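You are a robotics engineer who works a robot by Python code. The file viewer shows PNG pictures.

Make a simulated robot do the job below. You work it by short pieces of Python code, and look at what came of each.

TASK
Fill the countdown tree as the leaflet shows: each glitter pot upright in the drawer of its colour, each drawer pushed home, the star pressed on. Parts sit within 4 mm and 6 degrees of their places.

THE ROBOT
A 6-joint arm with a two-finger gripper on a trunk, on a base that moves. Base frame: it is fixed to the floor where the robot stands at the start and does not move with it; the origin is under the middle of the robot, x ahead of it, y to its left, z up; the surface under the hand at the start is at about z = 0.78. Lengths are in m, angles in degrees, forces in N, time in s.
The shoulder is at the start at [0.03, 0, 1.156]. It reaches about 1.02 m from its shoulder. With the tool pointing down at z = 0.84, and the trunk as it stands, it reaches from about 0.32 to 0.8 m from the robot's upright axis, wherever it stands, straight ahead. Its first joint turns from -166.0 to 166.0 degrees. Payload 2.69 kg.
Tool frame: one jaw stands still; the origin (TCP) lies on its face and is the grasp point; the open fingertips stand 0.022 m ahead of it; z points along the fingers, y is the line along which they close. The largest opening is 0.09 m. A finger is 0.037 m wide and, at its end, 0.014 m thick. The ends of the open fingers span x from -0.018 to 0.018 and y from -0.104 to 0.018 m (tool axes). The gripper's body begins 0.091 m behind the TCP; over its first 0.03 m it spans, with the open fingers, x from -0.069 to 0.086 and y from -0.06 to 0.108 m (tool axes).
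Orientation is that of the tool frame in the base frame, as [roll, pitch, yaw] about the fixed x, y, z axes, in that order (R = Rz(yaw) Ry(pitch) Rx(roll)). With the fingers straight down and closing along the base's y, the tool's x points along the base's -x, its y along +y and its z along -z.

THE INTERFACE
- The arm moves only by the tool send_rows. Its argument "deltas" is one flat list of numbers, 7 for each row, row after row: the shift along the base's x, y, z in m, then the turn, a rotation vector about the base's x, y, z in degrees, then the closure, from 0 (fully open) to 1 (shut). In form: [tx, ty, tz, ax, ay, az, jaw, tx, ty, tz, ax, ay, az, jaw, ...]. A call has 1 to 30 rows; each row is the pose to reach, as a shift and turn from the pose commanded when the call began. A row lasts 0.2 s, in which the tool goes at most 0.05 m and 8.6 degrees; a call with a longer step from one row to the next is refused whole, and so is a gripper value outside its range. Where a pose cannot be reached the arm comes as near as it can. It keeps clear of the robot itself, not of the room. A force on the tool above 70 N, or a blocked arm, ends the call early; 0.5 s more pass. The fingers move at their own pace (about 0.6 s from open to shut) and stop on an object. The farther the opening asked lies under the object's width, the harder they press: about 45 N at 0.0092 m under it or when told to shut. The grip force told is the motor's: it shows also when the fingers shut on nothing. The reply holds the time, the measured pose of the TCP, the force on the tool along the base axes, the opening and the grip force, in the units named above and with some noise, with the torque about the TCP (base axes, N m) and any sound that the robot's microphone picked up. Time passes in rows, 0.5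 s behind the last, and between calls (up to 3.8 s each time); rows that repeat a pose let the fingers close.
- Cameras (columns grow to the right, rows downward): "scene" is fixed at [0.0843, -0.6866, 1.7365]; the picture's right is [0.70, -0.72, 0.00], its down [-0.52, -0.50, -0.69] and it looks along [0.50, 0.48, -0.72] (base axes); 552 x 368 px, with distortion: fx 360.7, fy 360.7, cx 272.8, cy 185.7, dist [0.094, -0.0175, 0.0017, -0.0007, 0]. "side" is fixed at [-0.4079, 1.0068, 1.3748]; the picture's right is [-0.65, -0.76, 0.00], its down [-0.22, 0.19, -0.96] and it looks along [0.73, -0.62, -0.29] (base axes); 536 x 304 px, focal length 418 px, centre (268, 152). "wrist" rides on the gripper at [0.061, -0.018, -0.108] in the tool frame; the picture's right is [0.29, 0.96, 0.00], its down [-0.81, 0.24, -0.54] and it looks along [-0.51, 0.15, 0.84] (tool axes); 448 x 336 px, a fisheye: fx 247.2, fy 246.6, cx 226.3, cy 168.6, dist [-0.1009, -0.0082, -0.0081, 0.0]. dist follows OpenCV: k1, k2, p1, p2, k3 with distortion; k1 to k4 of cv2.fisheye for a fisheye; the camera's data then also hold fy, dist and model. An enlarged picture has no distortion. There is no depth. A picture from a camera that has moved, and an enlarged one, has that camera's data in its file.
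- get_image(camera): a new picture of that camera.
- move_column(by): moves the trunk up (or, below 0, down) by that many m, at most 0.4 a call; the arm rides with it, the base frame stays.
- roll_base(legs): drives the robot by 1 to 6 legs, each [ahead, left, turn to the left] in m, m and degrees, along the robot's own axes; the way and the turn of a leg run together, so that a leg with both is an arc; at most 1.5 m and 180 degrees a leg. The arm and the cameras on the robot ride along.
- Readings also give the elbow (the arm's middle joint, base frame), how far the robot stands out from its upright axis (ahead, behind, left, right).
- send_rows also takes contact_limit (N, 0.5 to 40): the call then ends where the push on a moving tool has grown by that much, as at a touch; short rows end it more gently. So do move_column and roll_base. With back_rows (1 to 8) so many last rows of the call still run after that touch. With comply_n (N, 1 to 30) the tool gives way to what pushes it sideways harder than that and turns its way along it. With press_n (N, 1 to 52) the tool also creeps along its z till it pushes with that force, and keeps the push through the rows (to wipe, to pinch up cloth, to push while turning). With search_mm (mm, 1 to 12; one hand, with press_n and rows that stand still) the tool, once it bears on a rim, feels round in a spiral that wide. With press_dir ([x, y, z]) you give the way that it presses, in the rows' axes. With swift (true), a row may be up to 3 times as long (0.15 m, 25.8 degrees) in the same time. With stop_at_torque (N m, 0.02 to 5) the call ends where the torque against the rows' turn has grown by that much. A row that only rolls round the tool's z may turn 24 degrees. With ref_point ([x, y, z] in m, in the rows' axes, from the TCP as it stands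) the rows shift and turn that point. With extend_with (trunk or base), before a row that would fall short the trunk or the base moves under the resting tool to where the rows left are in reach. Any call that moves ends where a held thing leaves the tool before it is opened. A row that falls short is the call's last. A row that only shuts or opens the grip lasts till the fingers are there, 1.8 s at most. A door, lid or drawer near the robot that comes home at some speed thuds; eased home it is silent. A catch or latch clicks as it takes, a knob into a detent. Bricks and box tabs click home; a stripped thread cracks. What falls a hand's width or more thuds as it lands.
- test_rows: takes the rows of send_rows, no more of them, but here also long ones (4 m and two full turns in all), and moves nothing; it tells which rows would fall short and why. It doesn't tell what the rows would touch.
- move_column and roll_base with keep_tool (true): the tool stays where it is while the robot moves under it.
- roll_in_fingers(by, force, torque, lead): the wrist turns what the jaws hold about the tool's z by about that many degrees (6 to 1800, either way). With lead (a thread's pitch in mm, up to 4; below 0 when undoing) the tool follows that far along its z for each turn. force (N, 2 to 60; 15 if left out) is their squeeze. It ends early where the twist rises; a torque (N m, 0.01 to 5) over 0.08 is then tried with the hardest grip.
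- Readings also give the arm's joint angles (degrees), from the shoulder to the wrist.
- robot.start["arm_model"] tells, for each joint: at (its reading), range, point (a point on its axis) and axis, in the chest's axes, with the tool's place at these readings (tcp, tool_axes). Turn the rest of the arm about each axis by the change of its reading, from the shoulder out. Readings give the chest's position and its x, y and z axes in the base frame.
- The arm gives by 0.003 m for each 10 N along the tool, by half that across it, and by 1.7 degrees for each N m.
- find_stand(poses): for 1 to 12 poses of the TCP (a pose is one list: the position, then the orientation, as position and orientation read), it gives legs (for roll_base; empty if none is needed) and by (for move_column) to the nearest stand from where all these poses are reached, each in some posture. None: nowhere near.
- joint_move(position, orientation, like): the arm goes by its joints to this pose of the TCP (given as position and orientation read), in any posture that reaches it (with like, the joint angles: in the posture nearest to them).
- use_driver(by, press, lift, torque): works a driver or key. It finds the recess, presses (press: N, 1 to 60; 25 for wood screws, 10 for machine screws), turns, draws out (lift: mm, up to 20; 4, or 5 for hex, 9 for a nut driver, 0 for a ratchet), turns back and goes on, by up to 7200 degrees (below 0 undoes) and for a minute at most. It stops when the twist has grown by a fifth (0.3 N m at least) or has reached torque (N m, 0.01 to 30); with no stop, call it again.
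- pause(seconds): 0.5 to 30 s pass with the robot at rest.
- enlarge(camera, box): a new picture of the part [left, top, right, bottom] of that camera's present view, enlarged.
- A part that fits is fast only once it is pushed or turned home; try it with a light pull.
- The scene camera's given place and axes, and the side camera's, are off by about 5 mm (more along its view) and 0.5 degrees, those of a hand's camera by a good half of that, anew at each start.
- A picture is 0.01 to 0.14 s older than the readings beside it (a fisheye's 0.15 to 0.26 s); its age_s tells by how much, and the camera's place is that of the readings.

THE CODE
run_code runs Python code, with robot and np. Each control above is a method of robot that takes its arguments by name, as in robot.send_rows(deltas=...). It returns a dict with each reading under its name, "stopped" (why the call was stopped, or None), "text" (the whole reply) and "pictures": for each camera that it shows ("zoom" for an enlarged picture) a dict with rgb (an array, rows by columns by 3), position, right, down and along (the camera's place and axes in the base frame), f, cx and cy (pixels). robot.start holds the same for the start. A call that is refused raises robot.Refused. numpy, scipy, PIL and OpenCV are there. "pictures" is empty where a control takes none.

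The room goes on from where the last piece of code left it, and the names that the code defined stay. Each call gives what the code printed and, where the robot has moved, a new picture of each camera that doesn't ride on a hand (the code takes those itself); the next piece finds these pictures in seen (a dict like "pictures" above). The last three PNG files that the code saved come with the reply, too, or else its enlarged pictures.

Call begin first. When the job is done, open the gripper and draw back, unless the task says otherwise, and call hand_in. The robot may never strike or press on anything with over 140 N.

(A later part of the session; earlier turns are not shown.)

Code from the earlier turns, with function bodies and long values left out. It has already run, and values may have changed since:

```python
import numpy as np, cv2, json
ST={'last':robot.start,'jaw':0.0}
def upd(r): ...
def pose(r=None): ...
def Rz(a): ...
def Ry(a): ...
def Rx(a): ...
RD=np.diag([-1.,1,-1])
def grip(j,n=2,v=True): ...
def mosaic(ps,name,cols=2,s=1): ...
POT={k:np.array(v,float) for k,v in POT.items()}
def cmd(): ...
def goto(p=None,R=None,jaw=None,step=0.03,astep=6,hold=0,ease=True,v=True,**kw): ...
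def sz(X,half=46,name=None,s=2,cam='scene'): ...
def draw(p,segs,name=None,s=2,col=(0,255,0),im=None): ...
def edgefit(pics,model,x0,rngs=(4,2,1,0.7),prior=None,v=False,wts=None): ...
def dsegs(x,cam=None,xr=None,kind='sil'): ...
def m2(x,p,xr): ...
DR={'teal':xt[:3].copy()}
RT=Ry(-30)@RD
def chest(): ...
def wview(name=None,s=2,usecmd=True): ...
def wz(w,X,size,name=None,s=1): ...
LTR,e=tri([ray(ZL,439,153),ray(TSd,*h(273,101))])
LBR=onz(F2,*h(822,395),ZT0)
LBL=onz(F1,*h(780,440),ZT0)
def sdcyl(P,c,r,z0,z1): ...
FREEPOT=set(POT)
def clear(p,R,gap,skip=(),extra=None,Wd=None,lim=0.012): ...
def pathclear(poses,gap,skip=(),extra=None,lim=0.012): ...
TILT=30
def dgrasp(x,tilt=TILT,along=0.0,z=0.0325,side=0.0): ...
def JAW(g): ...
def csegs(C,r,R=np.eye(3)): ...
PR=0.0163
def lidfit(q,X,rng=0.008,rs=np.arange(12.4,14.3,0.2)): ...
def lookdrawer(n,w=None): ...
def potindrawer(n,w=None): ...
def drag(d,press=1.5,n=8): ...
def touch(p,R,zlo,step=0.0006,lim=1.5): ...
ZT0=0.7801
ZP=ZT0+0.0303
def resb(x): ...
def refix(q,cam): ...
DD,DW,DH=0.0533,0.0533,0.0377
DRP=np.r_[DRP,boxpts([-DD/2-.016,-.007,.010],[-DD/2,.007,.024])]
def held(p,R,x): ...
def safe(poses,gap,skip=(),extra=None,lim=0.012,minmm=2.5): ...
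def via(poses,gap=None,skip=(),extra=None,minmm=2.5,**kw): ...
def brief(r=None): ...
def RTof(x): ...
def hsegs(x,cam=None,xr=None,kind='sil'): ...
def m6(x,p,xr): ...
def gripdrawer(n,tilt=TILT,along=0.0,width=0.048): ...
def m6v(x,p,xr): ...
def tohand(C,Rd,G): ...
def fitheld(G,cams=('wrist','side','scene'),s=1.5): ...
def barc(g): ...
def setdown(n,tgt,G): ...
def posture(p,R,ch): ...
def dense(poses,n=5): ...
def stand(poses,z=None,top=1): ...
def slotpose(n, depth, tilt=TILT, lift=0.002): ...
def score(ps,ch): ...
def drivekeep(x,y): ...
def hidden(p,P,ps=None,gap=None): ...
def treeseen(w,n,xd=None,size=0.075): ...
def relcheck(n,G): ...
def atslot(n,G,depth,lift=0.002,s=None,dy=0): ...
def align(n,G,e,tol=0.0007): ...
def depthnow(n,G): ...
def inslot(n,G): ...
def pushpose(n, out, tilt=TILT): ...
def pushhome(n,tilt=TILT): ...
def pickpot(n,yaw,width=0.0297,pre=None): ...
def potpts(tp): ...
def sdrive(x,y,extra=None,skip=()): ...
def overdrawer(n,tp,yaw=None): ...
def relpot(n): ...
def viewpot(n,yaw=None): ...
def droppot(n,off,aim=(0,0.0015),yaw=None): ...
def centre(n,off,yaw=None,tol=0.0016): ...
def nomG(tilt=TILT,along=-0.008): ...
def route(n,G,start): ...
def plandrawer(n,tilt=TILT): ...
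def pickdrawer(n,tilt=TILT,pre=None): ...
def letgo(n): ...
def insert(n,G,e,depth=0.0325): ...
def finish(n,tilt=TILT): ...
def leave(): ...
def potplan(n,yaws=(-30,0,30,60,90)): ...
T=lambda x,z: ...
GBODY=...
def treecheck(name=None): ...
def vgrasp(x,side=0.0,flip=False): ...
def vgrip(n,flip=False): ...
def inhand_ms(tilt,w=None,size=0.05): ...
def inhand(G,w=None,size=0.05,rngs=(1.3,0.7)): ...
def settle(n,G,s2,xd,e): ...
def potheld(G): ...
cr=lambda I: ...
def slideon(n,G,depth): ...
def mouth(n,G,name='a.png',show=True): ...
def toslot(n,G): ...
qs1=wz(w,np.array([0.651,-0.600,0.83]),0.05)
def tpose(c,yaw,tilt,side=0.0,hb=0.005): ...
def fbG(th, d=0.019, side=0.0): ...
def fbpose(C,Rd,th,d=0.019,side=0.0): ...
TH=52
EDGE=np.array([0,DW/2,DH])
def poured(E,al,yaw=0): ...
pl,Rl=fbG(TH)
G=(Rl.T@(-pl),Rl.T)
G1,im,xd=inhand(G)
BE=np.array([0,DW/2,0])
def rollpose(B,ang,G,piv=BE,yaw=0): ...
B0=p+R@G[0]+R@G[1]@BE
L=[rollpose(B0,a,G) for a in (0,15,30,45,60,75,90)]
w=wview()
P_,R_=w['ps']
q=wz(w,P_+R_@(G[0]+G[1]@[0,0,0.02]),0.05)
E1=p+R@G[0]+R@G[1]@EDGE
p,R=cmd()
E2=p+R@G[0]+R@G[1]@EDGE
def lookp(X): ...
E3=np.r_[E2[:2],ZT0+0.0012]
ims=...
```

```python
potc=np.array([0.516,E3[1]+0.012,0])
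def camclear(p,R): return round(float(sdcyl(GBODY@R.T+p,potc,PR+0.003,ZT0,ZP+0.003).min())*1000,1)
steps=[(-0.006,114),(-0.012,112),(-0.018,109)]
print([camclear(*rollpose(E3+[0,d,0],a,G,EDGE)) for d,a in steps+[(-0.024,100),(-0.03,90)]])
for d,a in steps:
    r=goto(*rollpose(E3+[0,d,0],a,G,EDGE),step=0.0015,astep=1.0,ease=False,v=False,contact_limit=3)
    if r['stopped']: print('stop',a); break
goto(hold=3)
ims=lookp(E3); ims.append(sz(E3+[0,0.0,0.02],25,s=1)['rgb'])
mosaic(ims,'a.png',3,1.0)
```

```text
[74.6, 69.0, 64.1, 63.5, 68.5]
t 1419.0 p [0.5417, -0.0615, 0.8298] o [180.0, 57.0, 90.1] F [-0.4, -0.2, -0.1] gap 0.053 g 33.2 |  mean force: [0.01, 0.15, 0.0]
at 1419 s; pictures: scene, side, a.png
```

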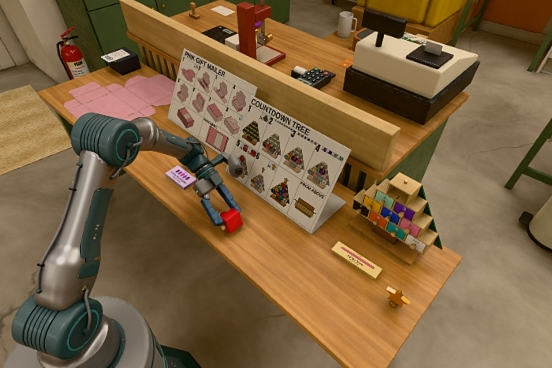

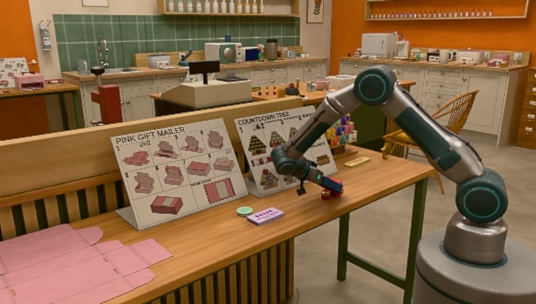

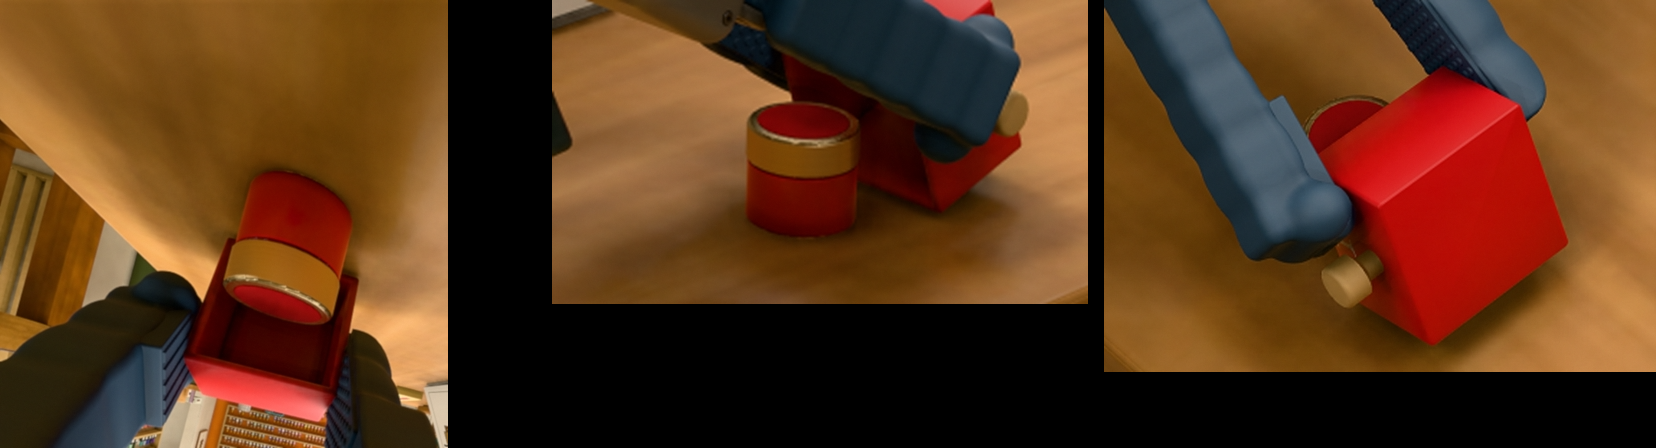

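```python
POT['red']=np.array([0.516,-0.036,ZP]); FREEPOT.add('red')
ex=DRP@G[1].T+G[0]
tgt=np.array([0.53,-0.21,0.0]); Bt=np.r_[tgt[:2],ZT0]+BE
L=[rollpose(E3+[0,-0.032,0.004],100,G,EDGE),rollpose(E3+[0,-0.045,0.008],90,G,EDGE)]+[rollpose(np.array([0.516+(90-a)/90*0.014,E3[1]-0.045-DH+(90-a)/90*(Bt[1]-(E3[1]-0.045-DH)),ZT0+0.009]),a,G) for a in (75,60,45,30,15,0)]+[rollpose(Bt+[0,0,0.004],0,G)]
print(pathclear([cmd()]+L,0.054,skip=['d_red'],extra=ex,lim=0.03)); print([np.round(posture(p,R,chest()[0])) for p,R in L][-1])
for p,R in L:
    r=goto(p,R,step=0.008,astep=4,ease=False,v=False); assert not r['stopped']
goto(hold=2,v=False)
p,R=rollpose(Bt,0,G)
r=goto(p+[0,0,-0.003],R,step=0.0006,ease=False,contact_limit=2)
grip(JAW(0.064),n=2); DR['red']=tgt.copy()
p,R=cmd(); s=R[:,1]*0.003; u=-R[:,2]
goto(p+s,R,step=0.003,v=False); goto(p+s+u*0.045+[0,0,0.003],R,step=0.008,hold=2,v=False)
w=wview(); q=wz(w,np.r_[tgt[:2],0.80],0.05); x2,info=edgefit([q],m2,tgt,rngs=(3,2,1.2,0.8)); print(x2,info); DR['red']=x2
mosaic([draw(q,dsegs(x2),s=1),sz(POT['red'],25,s=1)['rgb']],'a.png',2,1.2)
```

```text
{'fix:table': 9.6, 'fix:p_red': 13.2, 'mov:table': 11.9, 'mov:p_red': 16.2, 'body:table': 28.1, 'held:table': 1.2, 'held:p_red': 8.3}
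[75. 87. 43.]
t 1434.2 p [0.558, -0.233, 0.8125] o [179.7, -52.1, 90.2] F [0.2, 0.7, 2.0] gap 0.053 g 32.2 | stopped in row 9: the force on the tool changed by as much as was aske
t 1434.9 p [0.5582, -0.2332, 0.812] o [179.8, -52.0, 90.1] F [0.2, -0.5, -0.3] gap 0.0642 g 0.1 |  mean force: [0.03, 0.34, 1.09]
[ 0.5305 -0.2101  0.1788] [(83, 0.11, 0.83)]
at 1438 s; pictures: scene, side, a.png
```

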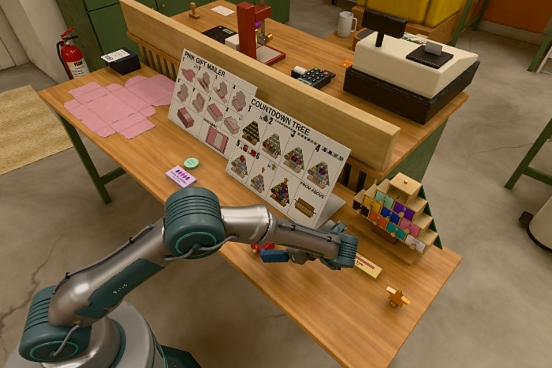

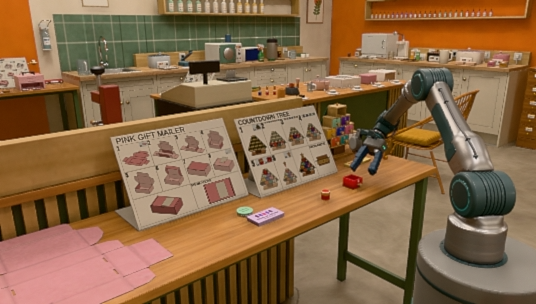

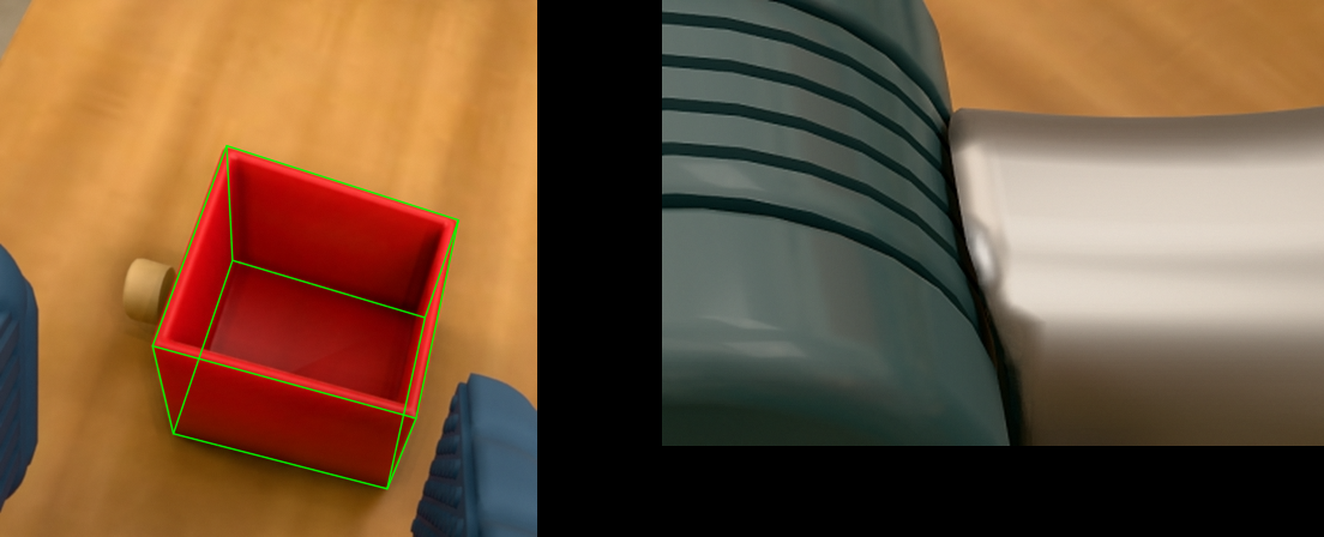

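```python
n='red'
p,R=cmd()
via([(np.array([0.55,-0.25,0.92]),R),(np.array([0.54,-0.21,0.93]),Rz(-90)@RD),(np.array([0.53,-0.19,0.93]),RD)],gap=0.064)
x=DR[n]; p,R=vgrasp(x,0.003)
via([(p+[0.01,0,0.06],R)],gap=0.064); x2,im0,q=lookdrawer(n); DR[n]=x=x2; p,R=vgrasp(x,0.003)
via([(p+[0,0,0.038],R)],gap=0.064,step=0.012)
G,G1,im=vgrip(n)
ex=DRP@G[1].T+G[0]; tgt=np.array([0.605,-0.30,5.0]); p2,R2=tohand(np.r_[tgt[:2],ZT0],Rz(tgt[2]),G)
via([(p2+[0,0,0.012],R2)],skip=['d_red','table'],extra=ex,step=0.012,astep=3)
setdown(n,tgt,G)
x2,im2,q=lookdrawer(n); DR[n]=x2
via([(np.r_[cmd()[0][:2]+[-0.03,0],0.92],RD),(np.array([0.53,-0.02,0.92]),RD)],gap=0.046)
w=wview(); q=wz(w,POT[n],0.04); C,rr,info=lidfit(q,POT[n],0.012); print(C,rr,info)
mosaic([im2,draw(q,csegs(C,rr),s=1)],'a.png',2,1.2)
```

```text
at [0.5299, -0.1882, 0.93] [180.0, -0.4, -179.9] q [9.5, 18.8, 0.0, 98.9, 0.0, 62.5, -9.4] gap 0.0642
at [0.5391, -0.1792, 0.8693] [180.0, 0.1, -179.9] q [8.3, 23.3, 0.0, 102.3, 0.1, 54.1, -8.2] gap 0.0642
drawer red [ 0.5306 -0.2098 -0.1347] d [ 0.   0.3 -0.3] [(83, 0.14, 0.8)]
clear {'fix:d_red': 7.9}
at [0.5293, -0.1782, 0.8472] [180.0, 0.1, -179.9] q [8.5, 23.7, 0.0, 105.5, 0.1, 50.4, -8.4] gap 0.0642
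t 1455.1 p [0.5289, -0.1831, 0.8081] o [179.9, 0.0, 179.6] F [-0.9, -0.2, 0.0] gap 0.0538 g 26.8 |  mean force: [0.17, -0.13, -0.11]
in hand: shift [ 0.7  0.5 -1.8] rpy [-0.4 -0.  -0.4] bottom [ 0.5308 -0.2086  0.7904] [(95, 0.05, 0.76)]
at [0.6022, -0.2744, 0.8196] [180.0, -0.1, -175.1] q [16.3, 36.9, 0.0, 87.2, 0.0, 55.9, -21.0] gap 0.0538
t 1463.2 p [0.6021, -0.2724, 0.8084] o [-179.9, -0.1, -175.1] F [-0.4, 0.0, 2.3] gap 0.0538 g 26.7 | stopped in row 10: the force on the tool changed by as much as was ask
t 1464.0 p [0.6024, -0.2724, 0.8079] o [180.0, -0.1, -175.1] F [-0.1, 0.1, 0.3] gap 0.0639 g 0.1 |  mean force: [-0.48, 0.13, 0.49]
drawer red [ 0.6056 -0.2986  5.1417] d [0.6 1.4 0.1] [(83, 0.16, 0.98)]
at [0.5298, -0.0194, 0.9209] [179.9, 0.1, -179.9] q [-9.0, 19.0, 0.0, 100.0, 0.2, 60.6, 8.9] gap 0.0461
[ 0.5166 -0.0409  0.8104] 0.013398745619072047 [(48, 0.02, 1.0)]
at 1472 s; pictures: scene, side, a.png
```

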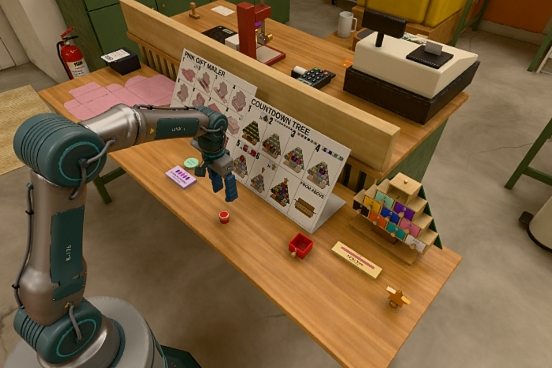

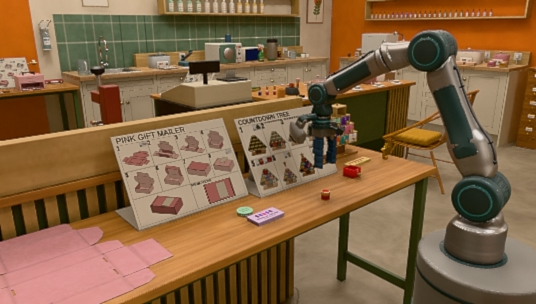

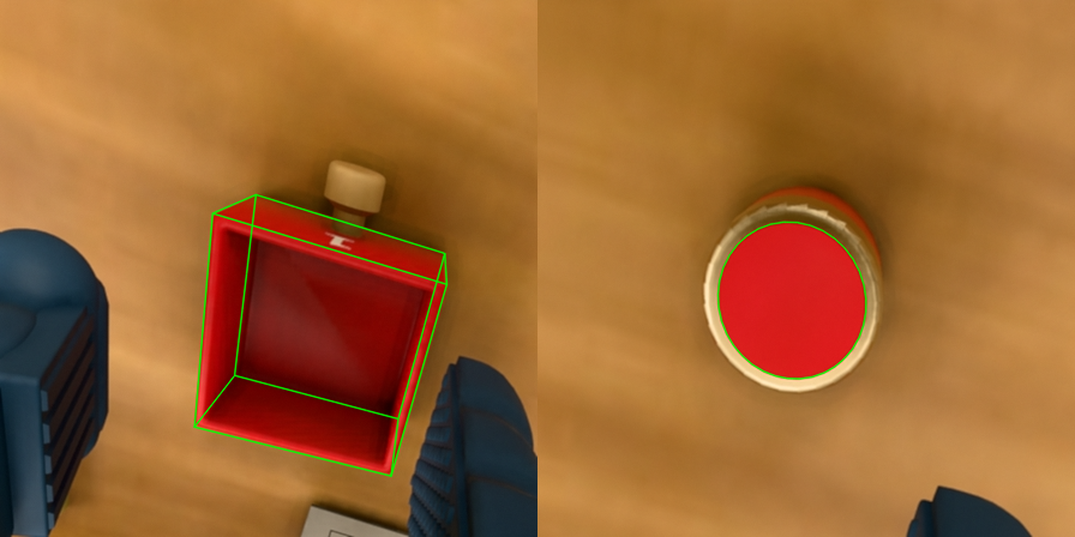

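```python
POT[n]=C
tp,ims=pickpot(n,0,width=0.028); goto(np.r_[cmd()[0][:2],0.885],step=0.015)
tp,x1,off,im=overdrawer(n,tp)
assert np.linalg.norm(off)<0.004
off,ims1=droppot(n,off,aim=(0,0.001)); off,ims2=centre(n,off); st=plandrawer(n)
mosaic([im]+(list(ims1)+list(ims2))[-2:],'a.png',3,1)
```

```text
at [0.517, -0.0221, 0.8576] [-180.0, 0.0, -179.9] q [-9.1, 21.6, 0.0, 107.0, 0.2, 51.1, 9.0] gap 0.0461
lid [ 0.5 -1.1  0. ] 13.39 [(48, 0.02, 1.0)]
before closing [  0.7 -18.    3.4] 13.45
t 1480.2 p [0.5159, -0.0244, 0.8138] o [-180.0, 0.0, -179.9] F [-0.1, -0.6, 0.4] gap 0.0313 g 14.7 |  mean force: [-0.11, -0.07, 0.1]
pot in tool [ -0.2 -15.6   2.5] 13.41 [(48, 0.02, 1.0)]
t 1483.4 p [0.5163, -0.0266, 0.886] o [-180.0, 0.0, -179.9] F [-0.1, 0.6, -0.5] gap 0.0313 g 14.5 | 
at [0.6026, -0.2832, 0.8856] [180.0, 0.1, -174.7] q [17.1, 33.2, 0.0, 82.8, 0.0, 63.6, -22.3] gap 0.0313
at [0.6048, -0.2839, 0.8628] [180.0, 0.1, -174.7] q [17.1, 34.7, 0.0, 83.9, 0.0, 61.1, -22.2] gap 0.0313
pot in tool [ -0.2 -15.6   2.5] 13.35 drawer d [-0.4 -1.2  0.1] [(47, 0.08, 0.48)] pot over drawer [1.2 0.4]
pot in tool [ -0.2 -15.6   2.5] 13.34 drawer d [ 0.2 -0.6  0. ] [(42, 0.08, 0.43)] pot over drawer [0.5 0.9]
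pot in tool [ -0.1 -15.6   2.5] 13.34 drawer d [ 0.6 -0.6  0.5] [(40, 0.08, 0.38)] pot over drawer [-1.6  0.8]
t 1493.8 p [0.6033, -0.2828, 0.8411] o [180.0, 0.0, -174.7] F [-0.5, -0.1, -0.4] gap 0.037 g 0.0 |  mean force: [-0.03, 0.13, -0.1]
at [0.6333, -0.2743, 0.8847] [179.9, -0.1, -174.7] q [15.7, 37.1, 0.0, 76.0, 0.1, 66.7, -20.9] gap 0.0604
red drawer [ 0.6055 -0.2987  5.0151] [-0.6  0.6 -0.7] [(83, 0.16, 0.99)] pot offset mm [ 0.7 -6.1] 13.44 [(48, 0.02, 1.0)]
moved in the fall [ 2.3 -6.9]
at [0.6082, -0.313, 0.8644] [179.8, 0.0, -175.0] q [19.8, 36.3, 0.0, 80.7, 0.2, 62.8, -24.6] gap 0.0079
t 1503.7 p [0.6071, -0.3138, 0.8364] o [179.8, 0.0, -175.0] F [0.3, 0.1, 1.8] gap 0.0079 g 0.1 | stopped in row 17: the force on the tool changed by as much as was ask
note: read-cmd [ 1.2 -0.3 -0.1]
t 1506.1 p [0.607, -0.3078, 0.8363] o [179.8, 0.0, -175.0] F [-0.1, 0.5, 1.9] gap 0.0079 g 0.0 | 
at [0.6319, -0.2737, 0.884] [-180.0, 0.2, -175.0] q [15.7, 36.9, 0.0, 76.5, 0.0, 66.2, -20.5] gap 0.0605
red drawer [ 0.6047 -0.2986  4.9173] [-0.8  0.1 -0.1] [(83, 0.12, 0.99)] pot offset mm [-0.  -1.6] 13.41 [(48, 0.02, 1.0)]
grasp clear {} route {'held:tree': 12.0} end {'fix:tree': 3.4, 'mov:tree': 9.1} push {}
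here -8.0 best [[0.04, -0.56, 23.2, 64.0, 105.0, 23.0], [0.08, -0.56, 22.9, 73.0, 111.0, 23.0]]
at 1511 s; pictures: scene, side, a.png
```

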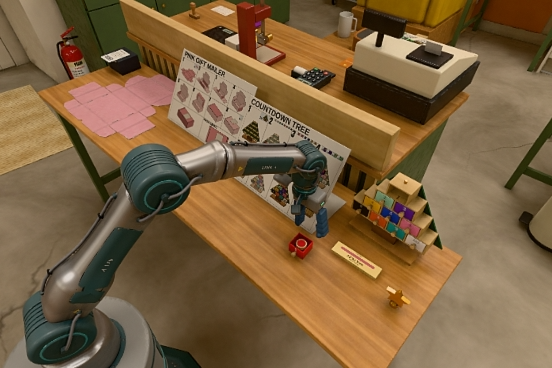

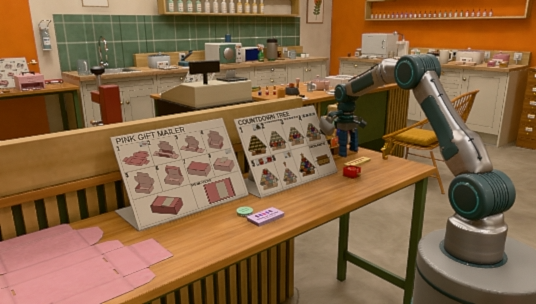

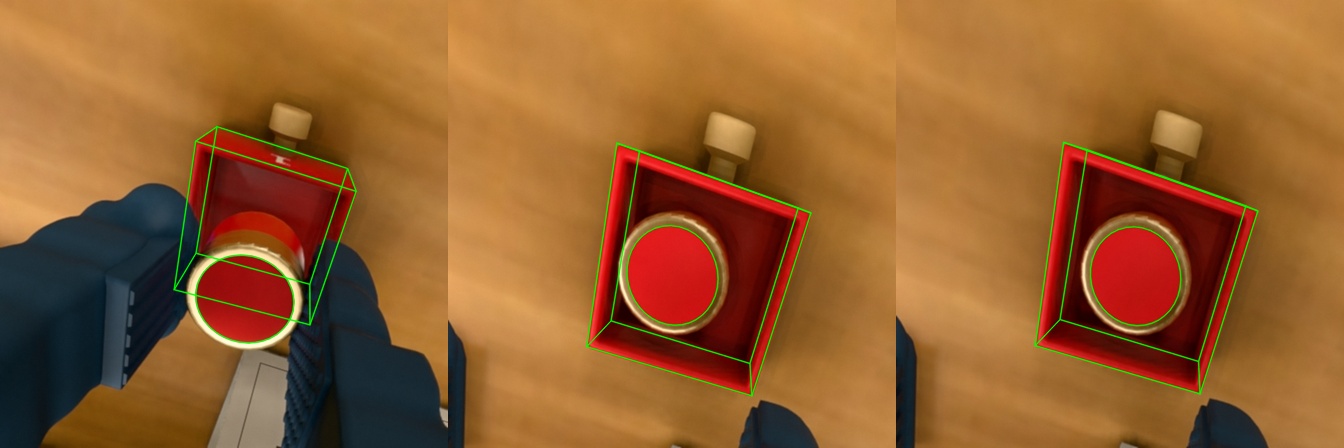

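```python
off,ims2=centre(n,off*0.9,tol=0.0011); print(off)
goto(np.r_[0.57,-0.28,0.94],v=False); goto(np.r_[0.55,-0.12,0.95],v=False); sdrive(0.04,-0.54)
AL=-0.005
p,R=dgrasp(DR[n],TILT,AL,side=0.003)
via([(p+[0,0,0.11],R),(p+[0,0,0.045],R)],gap=0.064,astep=7)
x2,off,im=potindrawer(n); assert np.linalg.norm(x2[:2]-DR[n][:2])<0.005; DR[n]=x2
p,R=dgrasp(DR[n],TILT,AL,side=0.003); via([(p+[0,0,0.03],R)],step=0.01,minmm=1.5); safe([(p,R)],0.064,skip=['d_'+n,'table'])
G=gripdrawer(n,TILT,AL,width=0.0465)
goto(cmd()[0]+[0,0,0.004],step=0.002,hold=2,v=False)
G1,im1,xa=inhand(G); print(G1[0]*1000)
upd(robot.pause(seconds=6))
G2,im2,xb=inhand(G1); print(G2[0]*1000, ST['last']['finger_gap'], ST['last']['grasp_force'])
mosaic([im,im1,im2],'a.png',3,1)
```

```text
at [0.604, -0.3098, 0.8633] [179.8, -0.1, -175.1] q [19.4, 35.8, 0.0, 81.7, 0.2, 62.3, -24.2] gap 0.008
t 1517.8 p [0.6063, -0.3095, 0.8362] o [179.9, -0.1, -175.1] F [-0.4, 0.7, 1.4] gap 0.008 g 0.1 | stopped in row 16: the force on the tool changed by as much as was ask
note: read-cmd [-0.8  1.2  0.7]
t 1520.1 p [0.6054, -0.3068, 0.8369] o [179.9, -0.1, -175.1] F [-1.0, 0.1, 1.0] gap 0.008 g 0.1 | 
at [0.6326, -0.2761, 0.883] [-179.9, 0.2, -175.1] q [15.7, 37.0, 0.0, 76.5, 0.0, 66.1, -20.3] gap 0.06
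red drawer [ 0.6048 -0.3003  4.9342] [ 0.  -1.7  0. ] [(83, 0.12, 0.76)] pot offset mm [0.2 0.4] 13.46 [(48, 0.02, 1.0)]
[0.0002 0.0004]
chest [ 0.0403 -0.5468  0.9372] tcp [0.6028, -0.5582, 0.9501] [-179.6, 0.0, -174.6]
at [0.5687, -0.2734, 0.8565] [179.8, 29.7, -175.2] q [-33.9, 19.7, 0.0, 116.1, -39.7, 22.5, 63.9] gap 0.0638
red drawer [ 0.6059 -0.2995  4.5018] [ 1.1  0.8 -0.4] [(81, 0.18, 0.86)] pot offset mm [1.  0.2] 13.57 [(48, 0.03, 1.0)]
clear {'fix:d_red': 3.6}
at [0.5719, -0.2719, 0.8428] [-180.0, 30.3, -175.6] q [-34.0, 21.4, 0.0, 116.5, -45.0, 21.2, 69.8] gap 0.0638
t 1544.5 p [0.5737, -0.2746, 0.8113] o [-179.8, 30.0, -175.5] F [-0.4, -0.3, 1.7] gap 0.0534 g 27.6 |  mean force: [0.21, -0.14, 0.76]
in hand: shift [0.4 0.5 0.7] rpy [-0.2 -0.2  4.7] bottom [ 0.6068 -0.2985  0.7839] [(86, 0.04, 0.7)]
[-11.891  -26.4794  43.5447]
in hand: shift [ 0. -0. -0.] rpy [-0.3 -0.2  4.7] bottom [ 0.6067 -0.2986  0.7838] [(86, 0.05, 0.7)]
[-11.8859 -26.5106  43.5657] 0.0534 27.2
at 1552 s; pictures: scene, side, a.png
```

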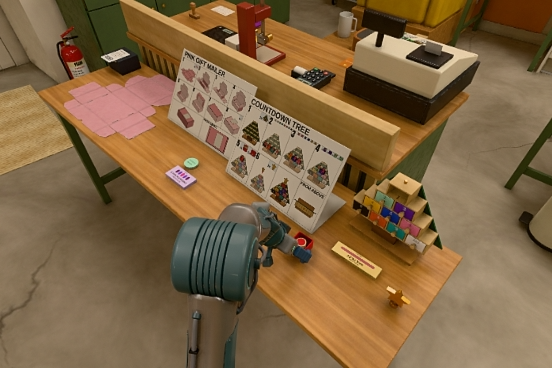

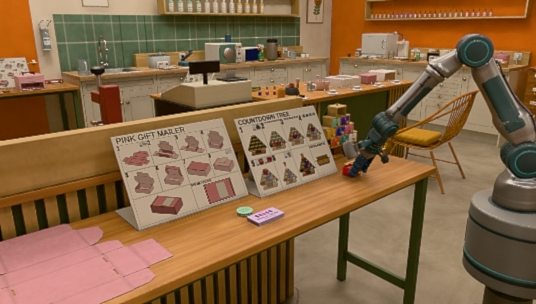

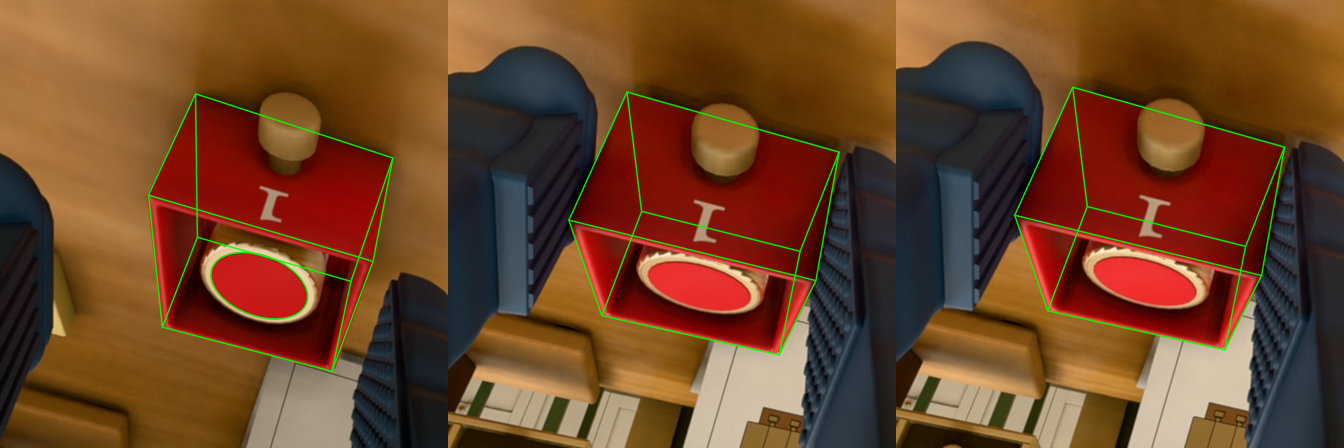

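```python
G=G2
r=goto(cmd()[0]+[0,0,0.025],step=0.005,hold=2,v=False); assert not r['stopped']
G3,im3,xb=inhand(G); print(G3[0]*1000); assert np.linalg.norm(G3[0]-G[0])<0.0006
G=G3
via(route(n,G,cmd()),skip=['d_'+n],extra=DRP@G[1].T+G[0],step=0.012,astep=3)
G,im,xd=inhand(G); print(G[0]*1000)
goto(*atslot(n,G,-0.0035,dy=0.0004),step=0.002,hold=2,contact_limit=2.5,v=False)
G2,s2,xd,e=mouth(n,G); G,e=settle(n,G2,s2,xd,e); potheld(G)
```

```text
in hand: shift [ 0. -0. -0.] rpy [-0.3  0.   4.7] bottom [ 0.6063 -0.299   0.8096] [(86, 0.06, 0.68)]
[-11.9198 -26.5423  43.5937]
at [0.7346, -0.4332, 1.0087] [180.0, 30.1, 179.4] q [-11.2, 22.1, 0.0, 86.6, -9.4, 42.0, 17.8] gap 0.0534
in hand: shift [-1.1 -0.1 -2.1] rpy [-0.1  2.8 -0.5] bottom [ 0.7662 -0.4598  0.9748] [(86, 0.06, 0.71)]
[ -9.8599 -26.6185  44.865 ]
in hand: shift [-0.3 -0.1  0.1] rpy [-0.   0.1 -0.1] bottom [ 0.7765 -0.4582  0.9765] [(86, 0.06, 0.72)]
slot seen [ 0.   0.7 -1.1] (61, 0.2) back-bottom rel. slot [-3.5  0.3  2.5] front [-56.8   0.5   2.6]
in hand: shift [-0.  0.  0.] rpy [-0.   0.1 -0.1] bottom [ 0.7765 -0.4582  0.9765] [(86, 0.06, 0.72)]
pot in held drawer [1.5 0.4] 13.62 [(47, 0.02, 0.9)]
at 1566 s; pictures: scene, side, a.png
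```

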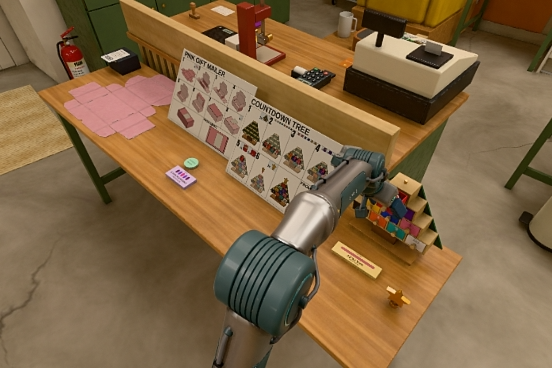

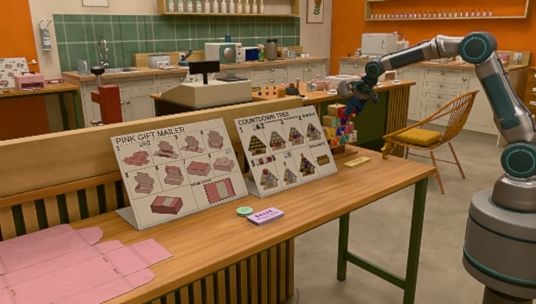

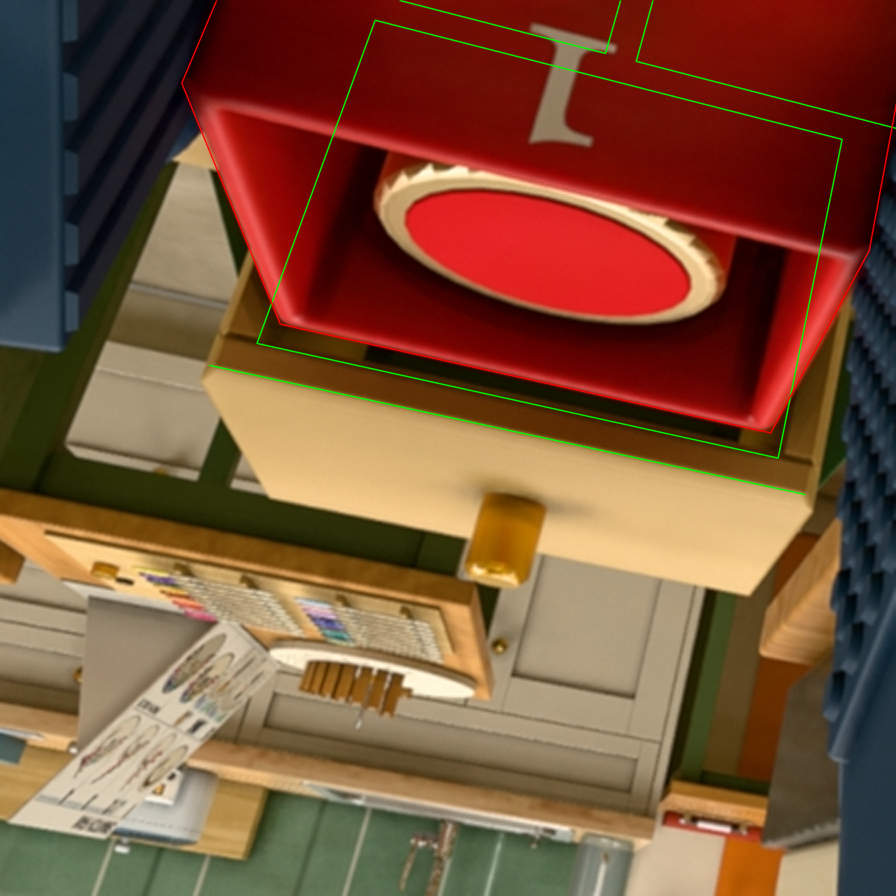

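```python
print(clear(*atslot(n,G,0.0305),0.054), clear(*atslot(n,G,0.0305),0.06))
ok=insert(n,G,e,depth=0.0305)
print(ok)
if ok: finish(n)
```

```text
{'fix:tree': 3.2, 'mov:tree': 5.3} {'fix:tree': 3.2, 'mov:tree': 8.3}
back-bottom by reading [30.4 -0.3  0.8]
t 1572.6 p [0.7782, -0.4328, 1.0082] o [179.7, 32.9, 179.6] F [0.4, 0.9, 0.0] gap 0.0534 g 26.6 |  mean force: [-0.28, 0.06, -0.32]
True
t 1574.3 p [0.7788, -0.433, 1.0077] o [179.8, 32.9, 179.6] F [-1.3, 0.5, 0.3] gap 0.0599 g 0.0 |  mean force: [0.01, 0.13, 0.31]
t 1584.6 p [0.7635, -0.4637, 1.0019] o [-179.9, 29.8, 179.9] F [0.0, -0.6, -0.1] gap 0.0115 g 0.0 | 
t 1588.3 p [0.7671, -0.463, 1.0012] o [180.0, 29.8, 179.9] F [-0.7, 0.2, -0.2] gap 0.0115 g 0.1 | stopped in row 16: the force on the tool changed by as much as was ask
past nominal home by mm [ 0.1  1.2 -0.8] [-1.58, 0.63, -0.04]
at 1592 s; pictures: scene, side, a.png
```

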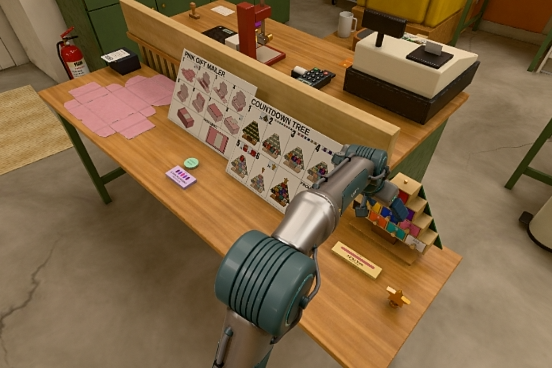

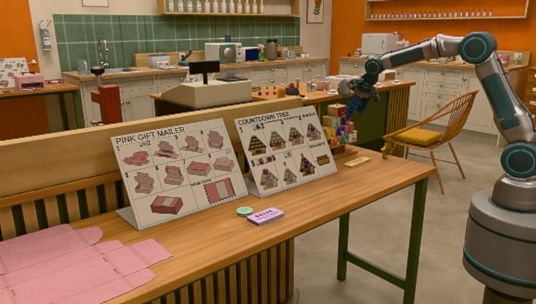

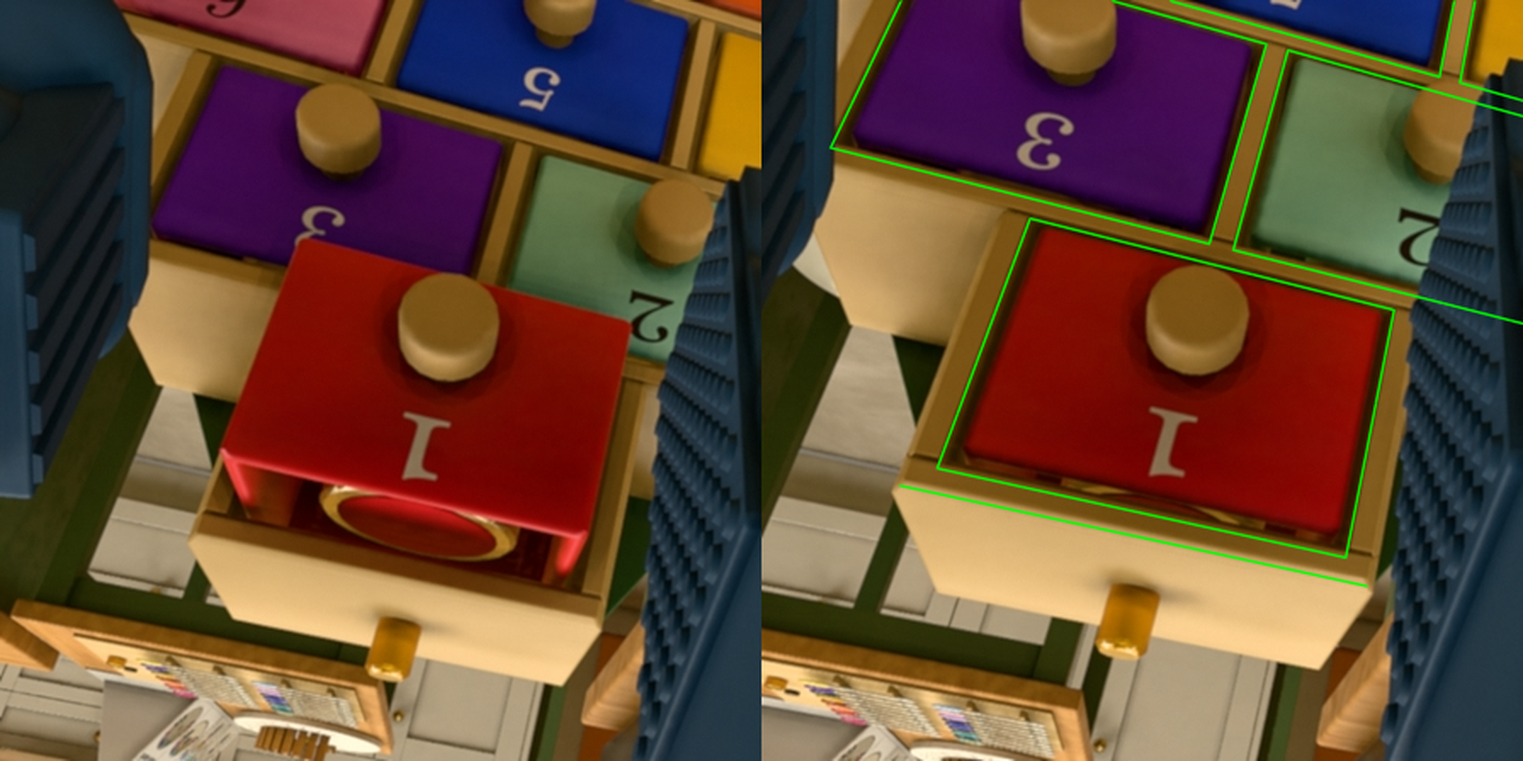

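```python
PEG=np.array([0.833,-0.4595,1.026])
views=[]
w=wview(); views.append(wz(w,PEG,0.022))
for p,R in [(np.array([0.76,-0.44,1.06]),RT),(np.array([0.79,-0.49,1.075]),Rz(25)@RT),(np.array([0.79,-0.39,1.075]),Rz(-25)@RT),(np.array([0.825,-0.435,1.075]),Ry(-15)@RD)]:
    print(np.round(posture(p,R,chest()[0])))
    via([(p,R)],gap=0.06,step=0.015,astep=5); w=wview(); views.append(wz(w,PEG,0.022))
def pegsegs(x): return csegs(np.r_[x[:2],x[3]],x[2])+csegs(np.r_[x[:2],1.0205],x[2])
mosaic([draw(q,pegsegs([0.833,-0.4595,0.0035,1.031]),s=1) for q in views],'a.png',3,1.1)
```

```text
[63. 57. -6.]
at [0.7594, -0.4405, 1.0608] [179.8, 30.0, 179.7] q [-9.8, 24.2, 0.0, 75.2, -6.6, 50.9, 13.5] gap 0.06
[52. 65. 13.]
at [0.7905, -0.4911, 1.0744] [-179.9, 30.1, -155.0] q [0.1, 29.4, 0.0, 64.8, 13.9, 58.5, -28.8] gap 0.06
[ 41.  75. -21.]
at [0.7901, -0.3914, 1.0763] [-179.7, 30.2, 155.0] q [-18.0, 35.8, 0.0, 54.0, -22.1, 68.8, 47.8] gap 0.06
[0 0 0]
note: read-cmd [-3.1  5.2  0.6]
at [0.8219, -0.4298, 1.0756] [-179.7, 16.8, 177.6] q [-9.3, 54.4, 0.0, 15.5, -3.8, 93.6, 11.6] gap 0.06
at 1603 s; pictures: scene, side, a.png
```

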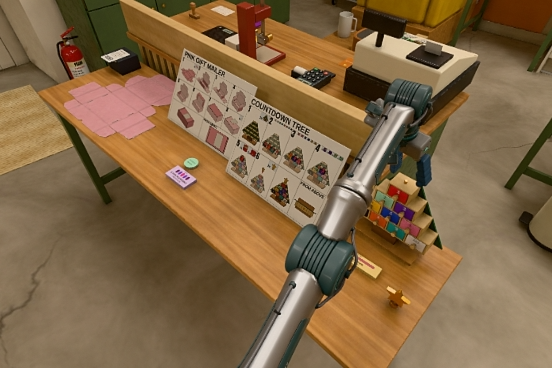

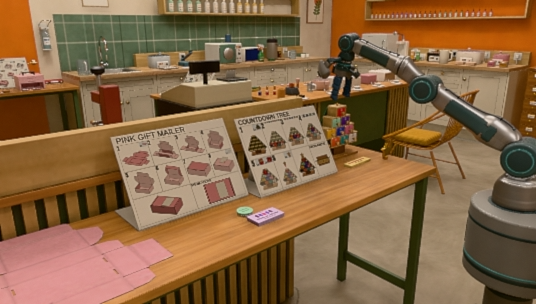

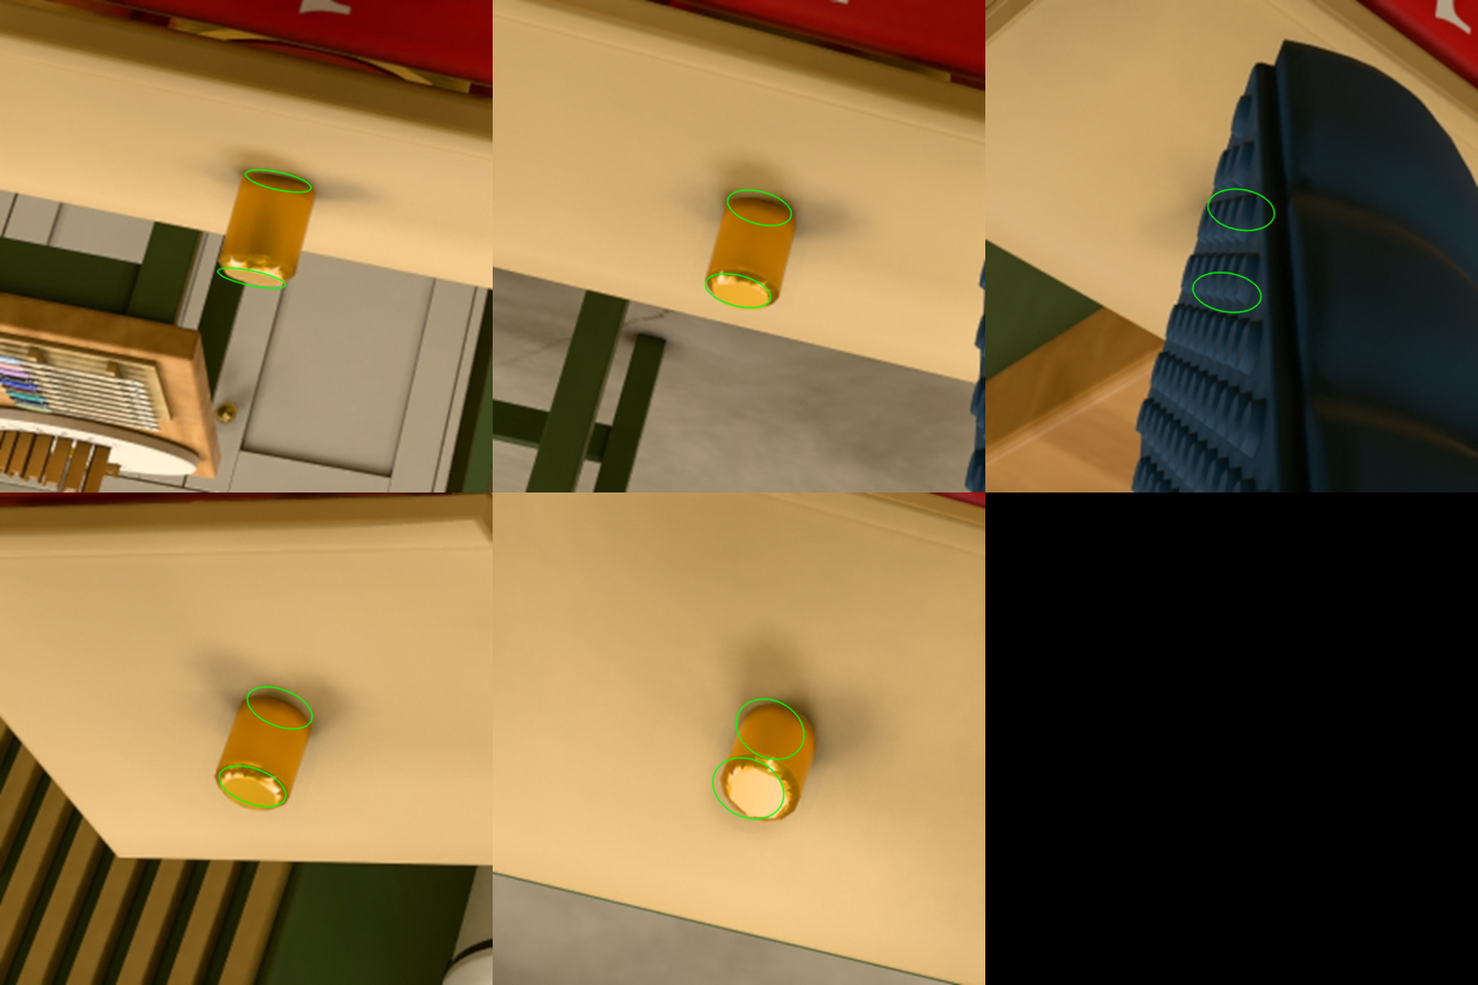

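```python
ST['cmd']=pose(); ST['n']=1
via([(np.array([0.76,-0.44,1.07]),RT),(np.array([0.62,-0.44,1.02]),RT)],gap=0.06)
print(LBR,LBL,LTR)
# leaflet pictures
def lpt(a,b): return LBR+(LBL-LBR)*a+(LTR-LBR)*b
via([(np.array([0.62,-0.30,0.95]),Ry(-35)@RD)],gap=0.09)
ims=[sz(lpt(0.62,0.2),32,s=1)['rgb'],sz(lpt(0.37,0.2),32,s=1)['rgb'],sz(lpt(0.12,0.2),32,s=1)['rgb'],sz(np.array([0.651,-0.6,0.82]),25,s=1)['rgb']]
mosaic(ims,'a.png',2,1.3)
```

```text
at [0.6175, -0.441, 1.0185] [-179.9, 30.0, 179.8] q [-13.3, 5.9, 0.0, 107.1, -11.5, 38.1, 21.4] gap 0.06
[ 0.6789 -0.2869  0.7787] [0.6694 0.1303 0.7787] [ 0.8202 -0.2874  1.0447]
at [0.6199, -0.2999, 0.9494] [179.9, 34.6, -179.7] q [-29.9, 15.3, 0.0, 107.8, -34.2, 30.6, 56.1] gap 0.0898
at 1609 s; pictures: scene, side, a.png
```

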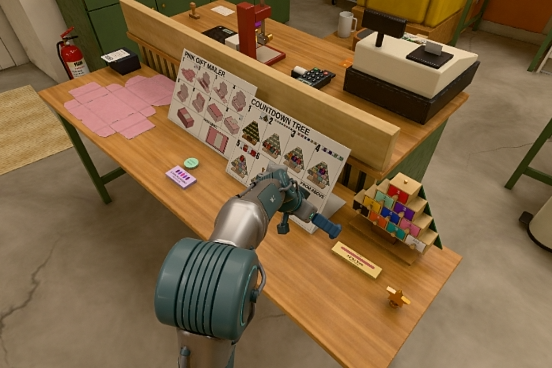

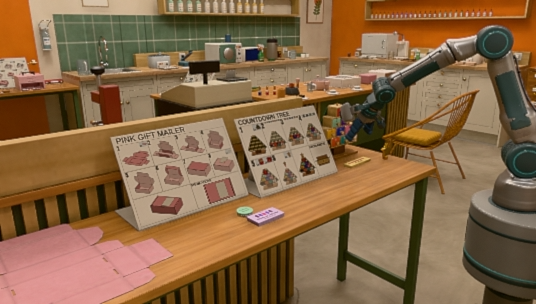

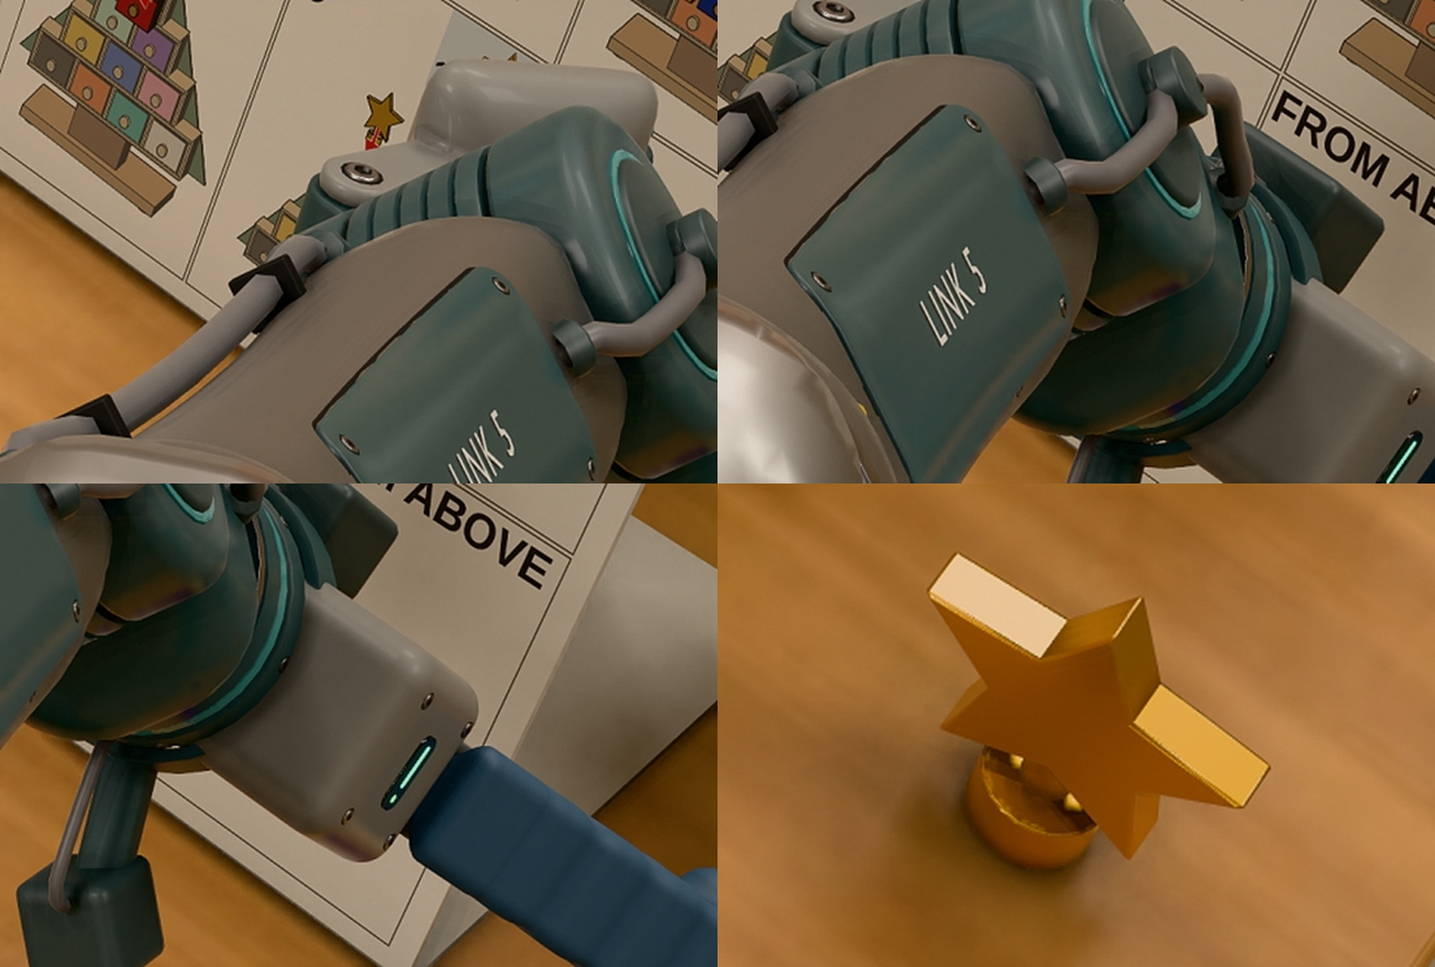

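```python
via([(np.array([0.53,-0.50,0.98]),RD)],gap=0.04)
sdrive(0.10,-0.50)
SV=[qs1]
SC=np.array([0.651,-0.600,0.818])
for p,R in [(np.array([0.59,-0.575,0.875]),Ry(-22)@RD),(np.array([0.60,-0.545,0.87]),Rz(-35)@Ry(-20)@RD)]:
    print(np.round(posture(p,R,chest()[0])),clear(p,R,0.07,lim=0.03))
    via([(p,R)],gap=0.07,step=0.02,minmm=10); w=wview(); SV.append(wz(w,SC,0.052))
SV.append(sz(SC,25,s=1)); SV.append(sz(SC,18,s=1,cam='side'))
mosaic([q['rgb'] for q in SV],'a.png',3,1.1)
```

```text
at [0.5304, -0.5008, 0.9803] [180.0, -0.1, -180.0] q [-5.0, 9.1, 0.0, 104.4, 0.1, 66.5, 5.7] gap 0.0395
chest [ 0.0997 -0.4985  0.9372] tcp [0.5917, -0.4596, 0.9796] [179.9, -0.1, 179.5]
[117.  29.   9.] {'fix:star': 28.1}
at [0.5901, -0.5748, 0.8768] [180.0, 21.8, 179.9] q [11.5, 6.7, 0.0, 128.5, 10.6, 23.7, -20.3] gap 0.0697
[113.  36. -19.] {'fix:star': 22.9}
at [0.5989, -0.5424, 0.8701] [-179.9, 20.2, 145.0] q [-0.6, 9.8, 0.0, 125.0, -23.6, 30.7, 54.7] gap 0.0697
at 1619 s; pictures: scene, side, a.png
```

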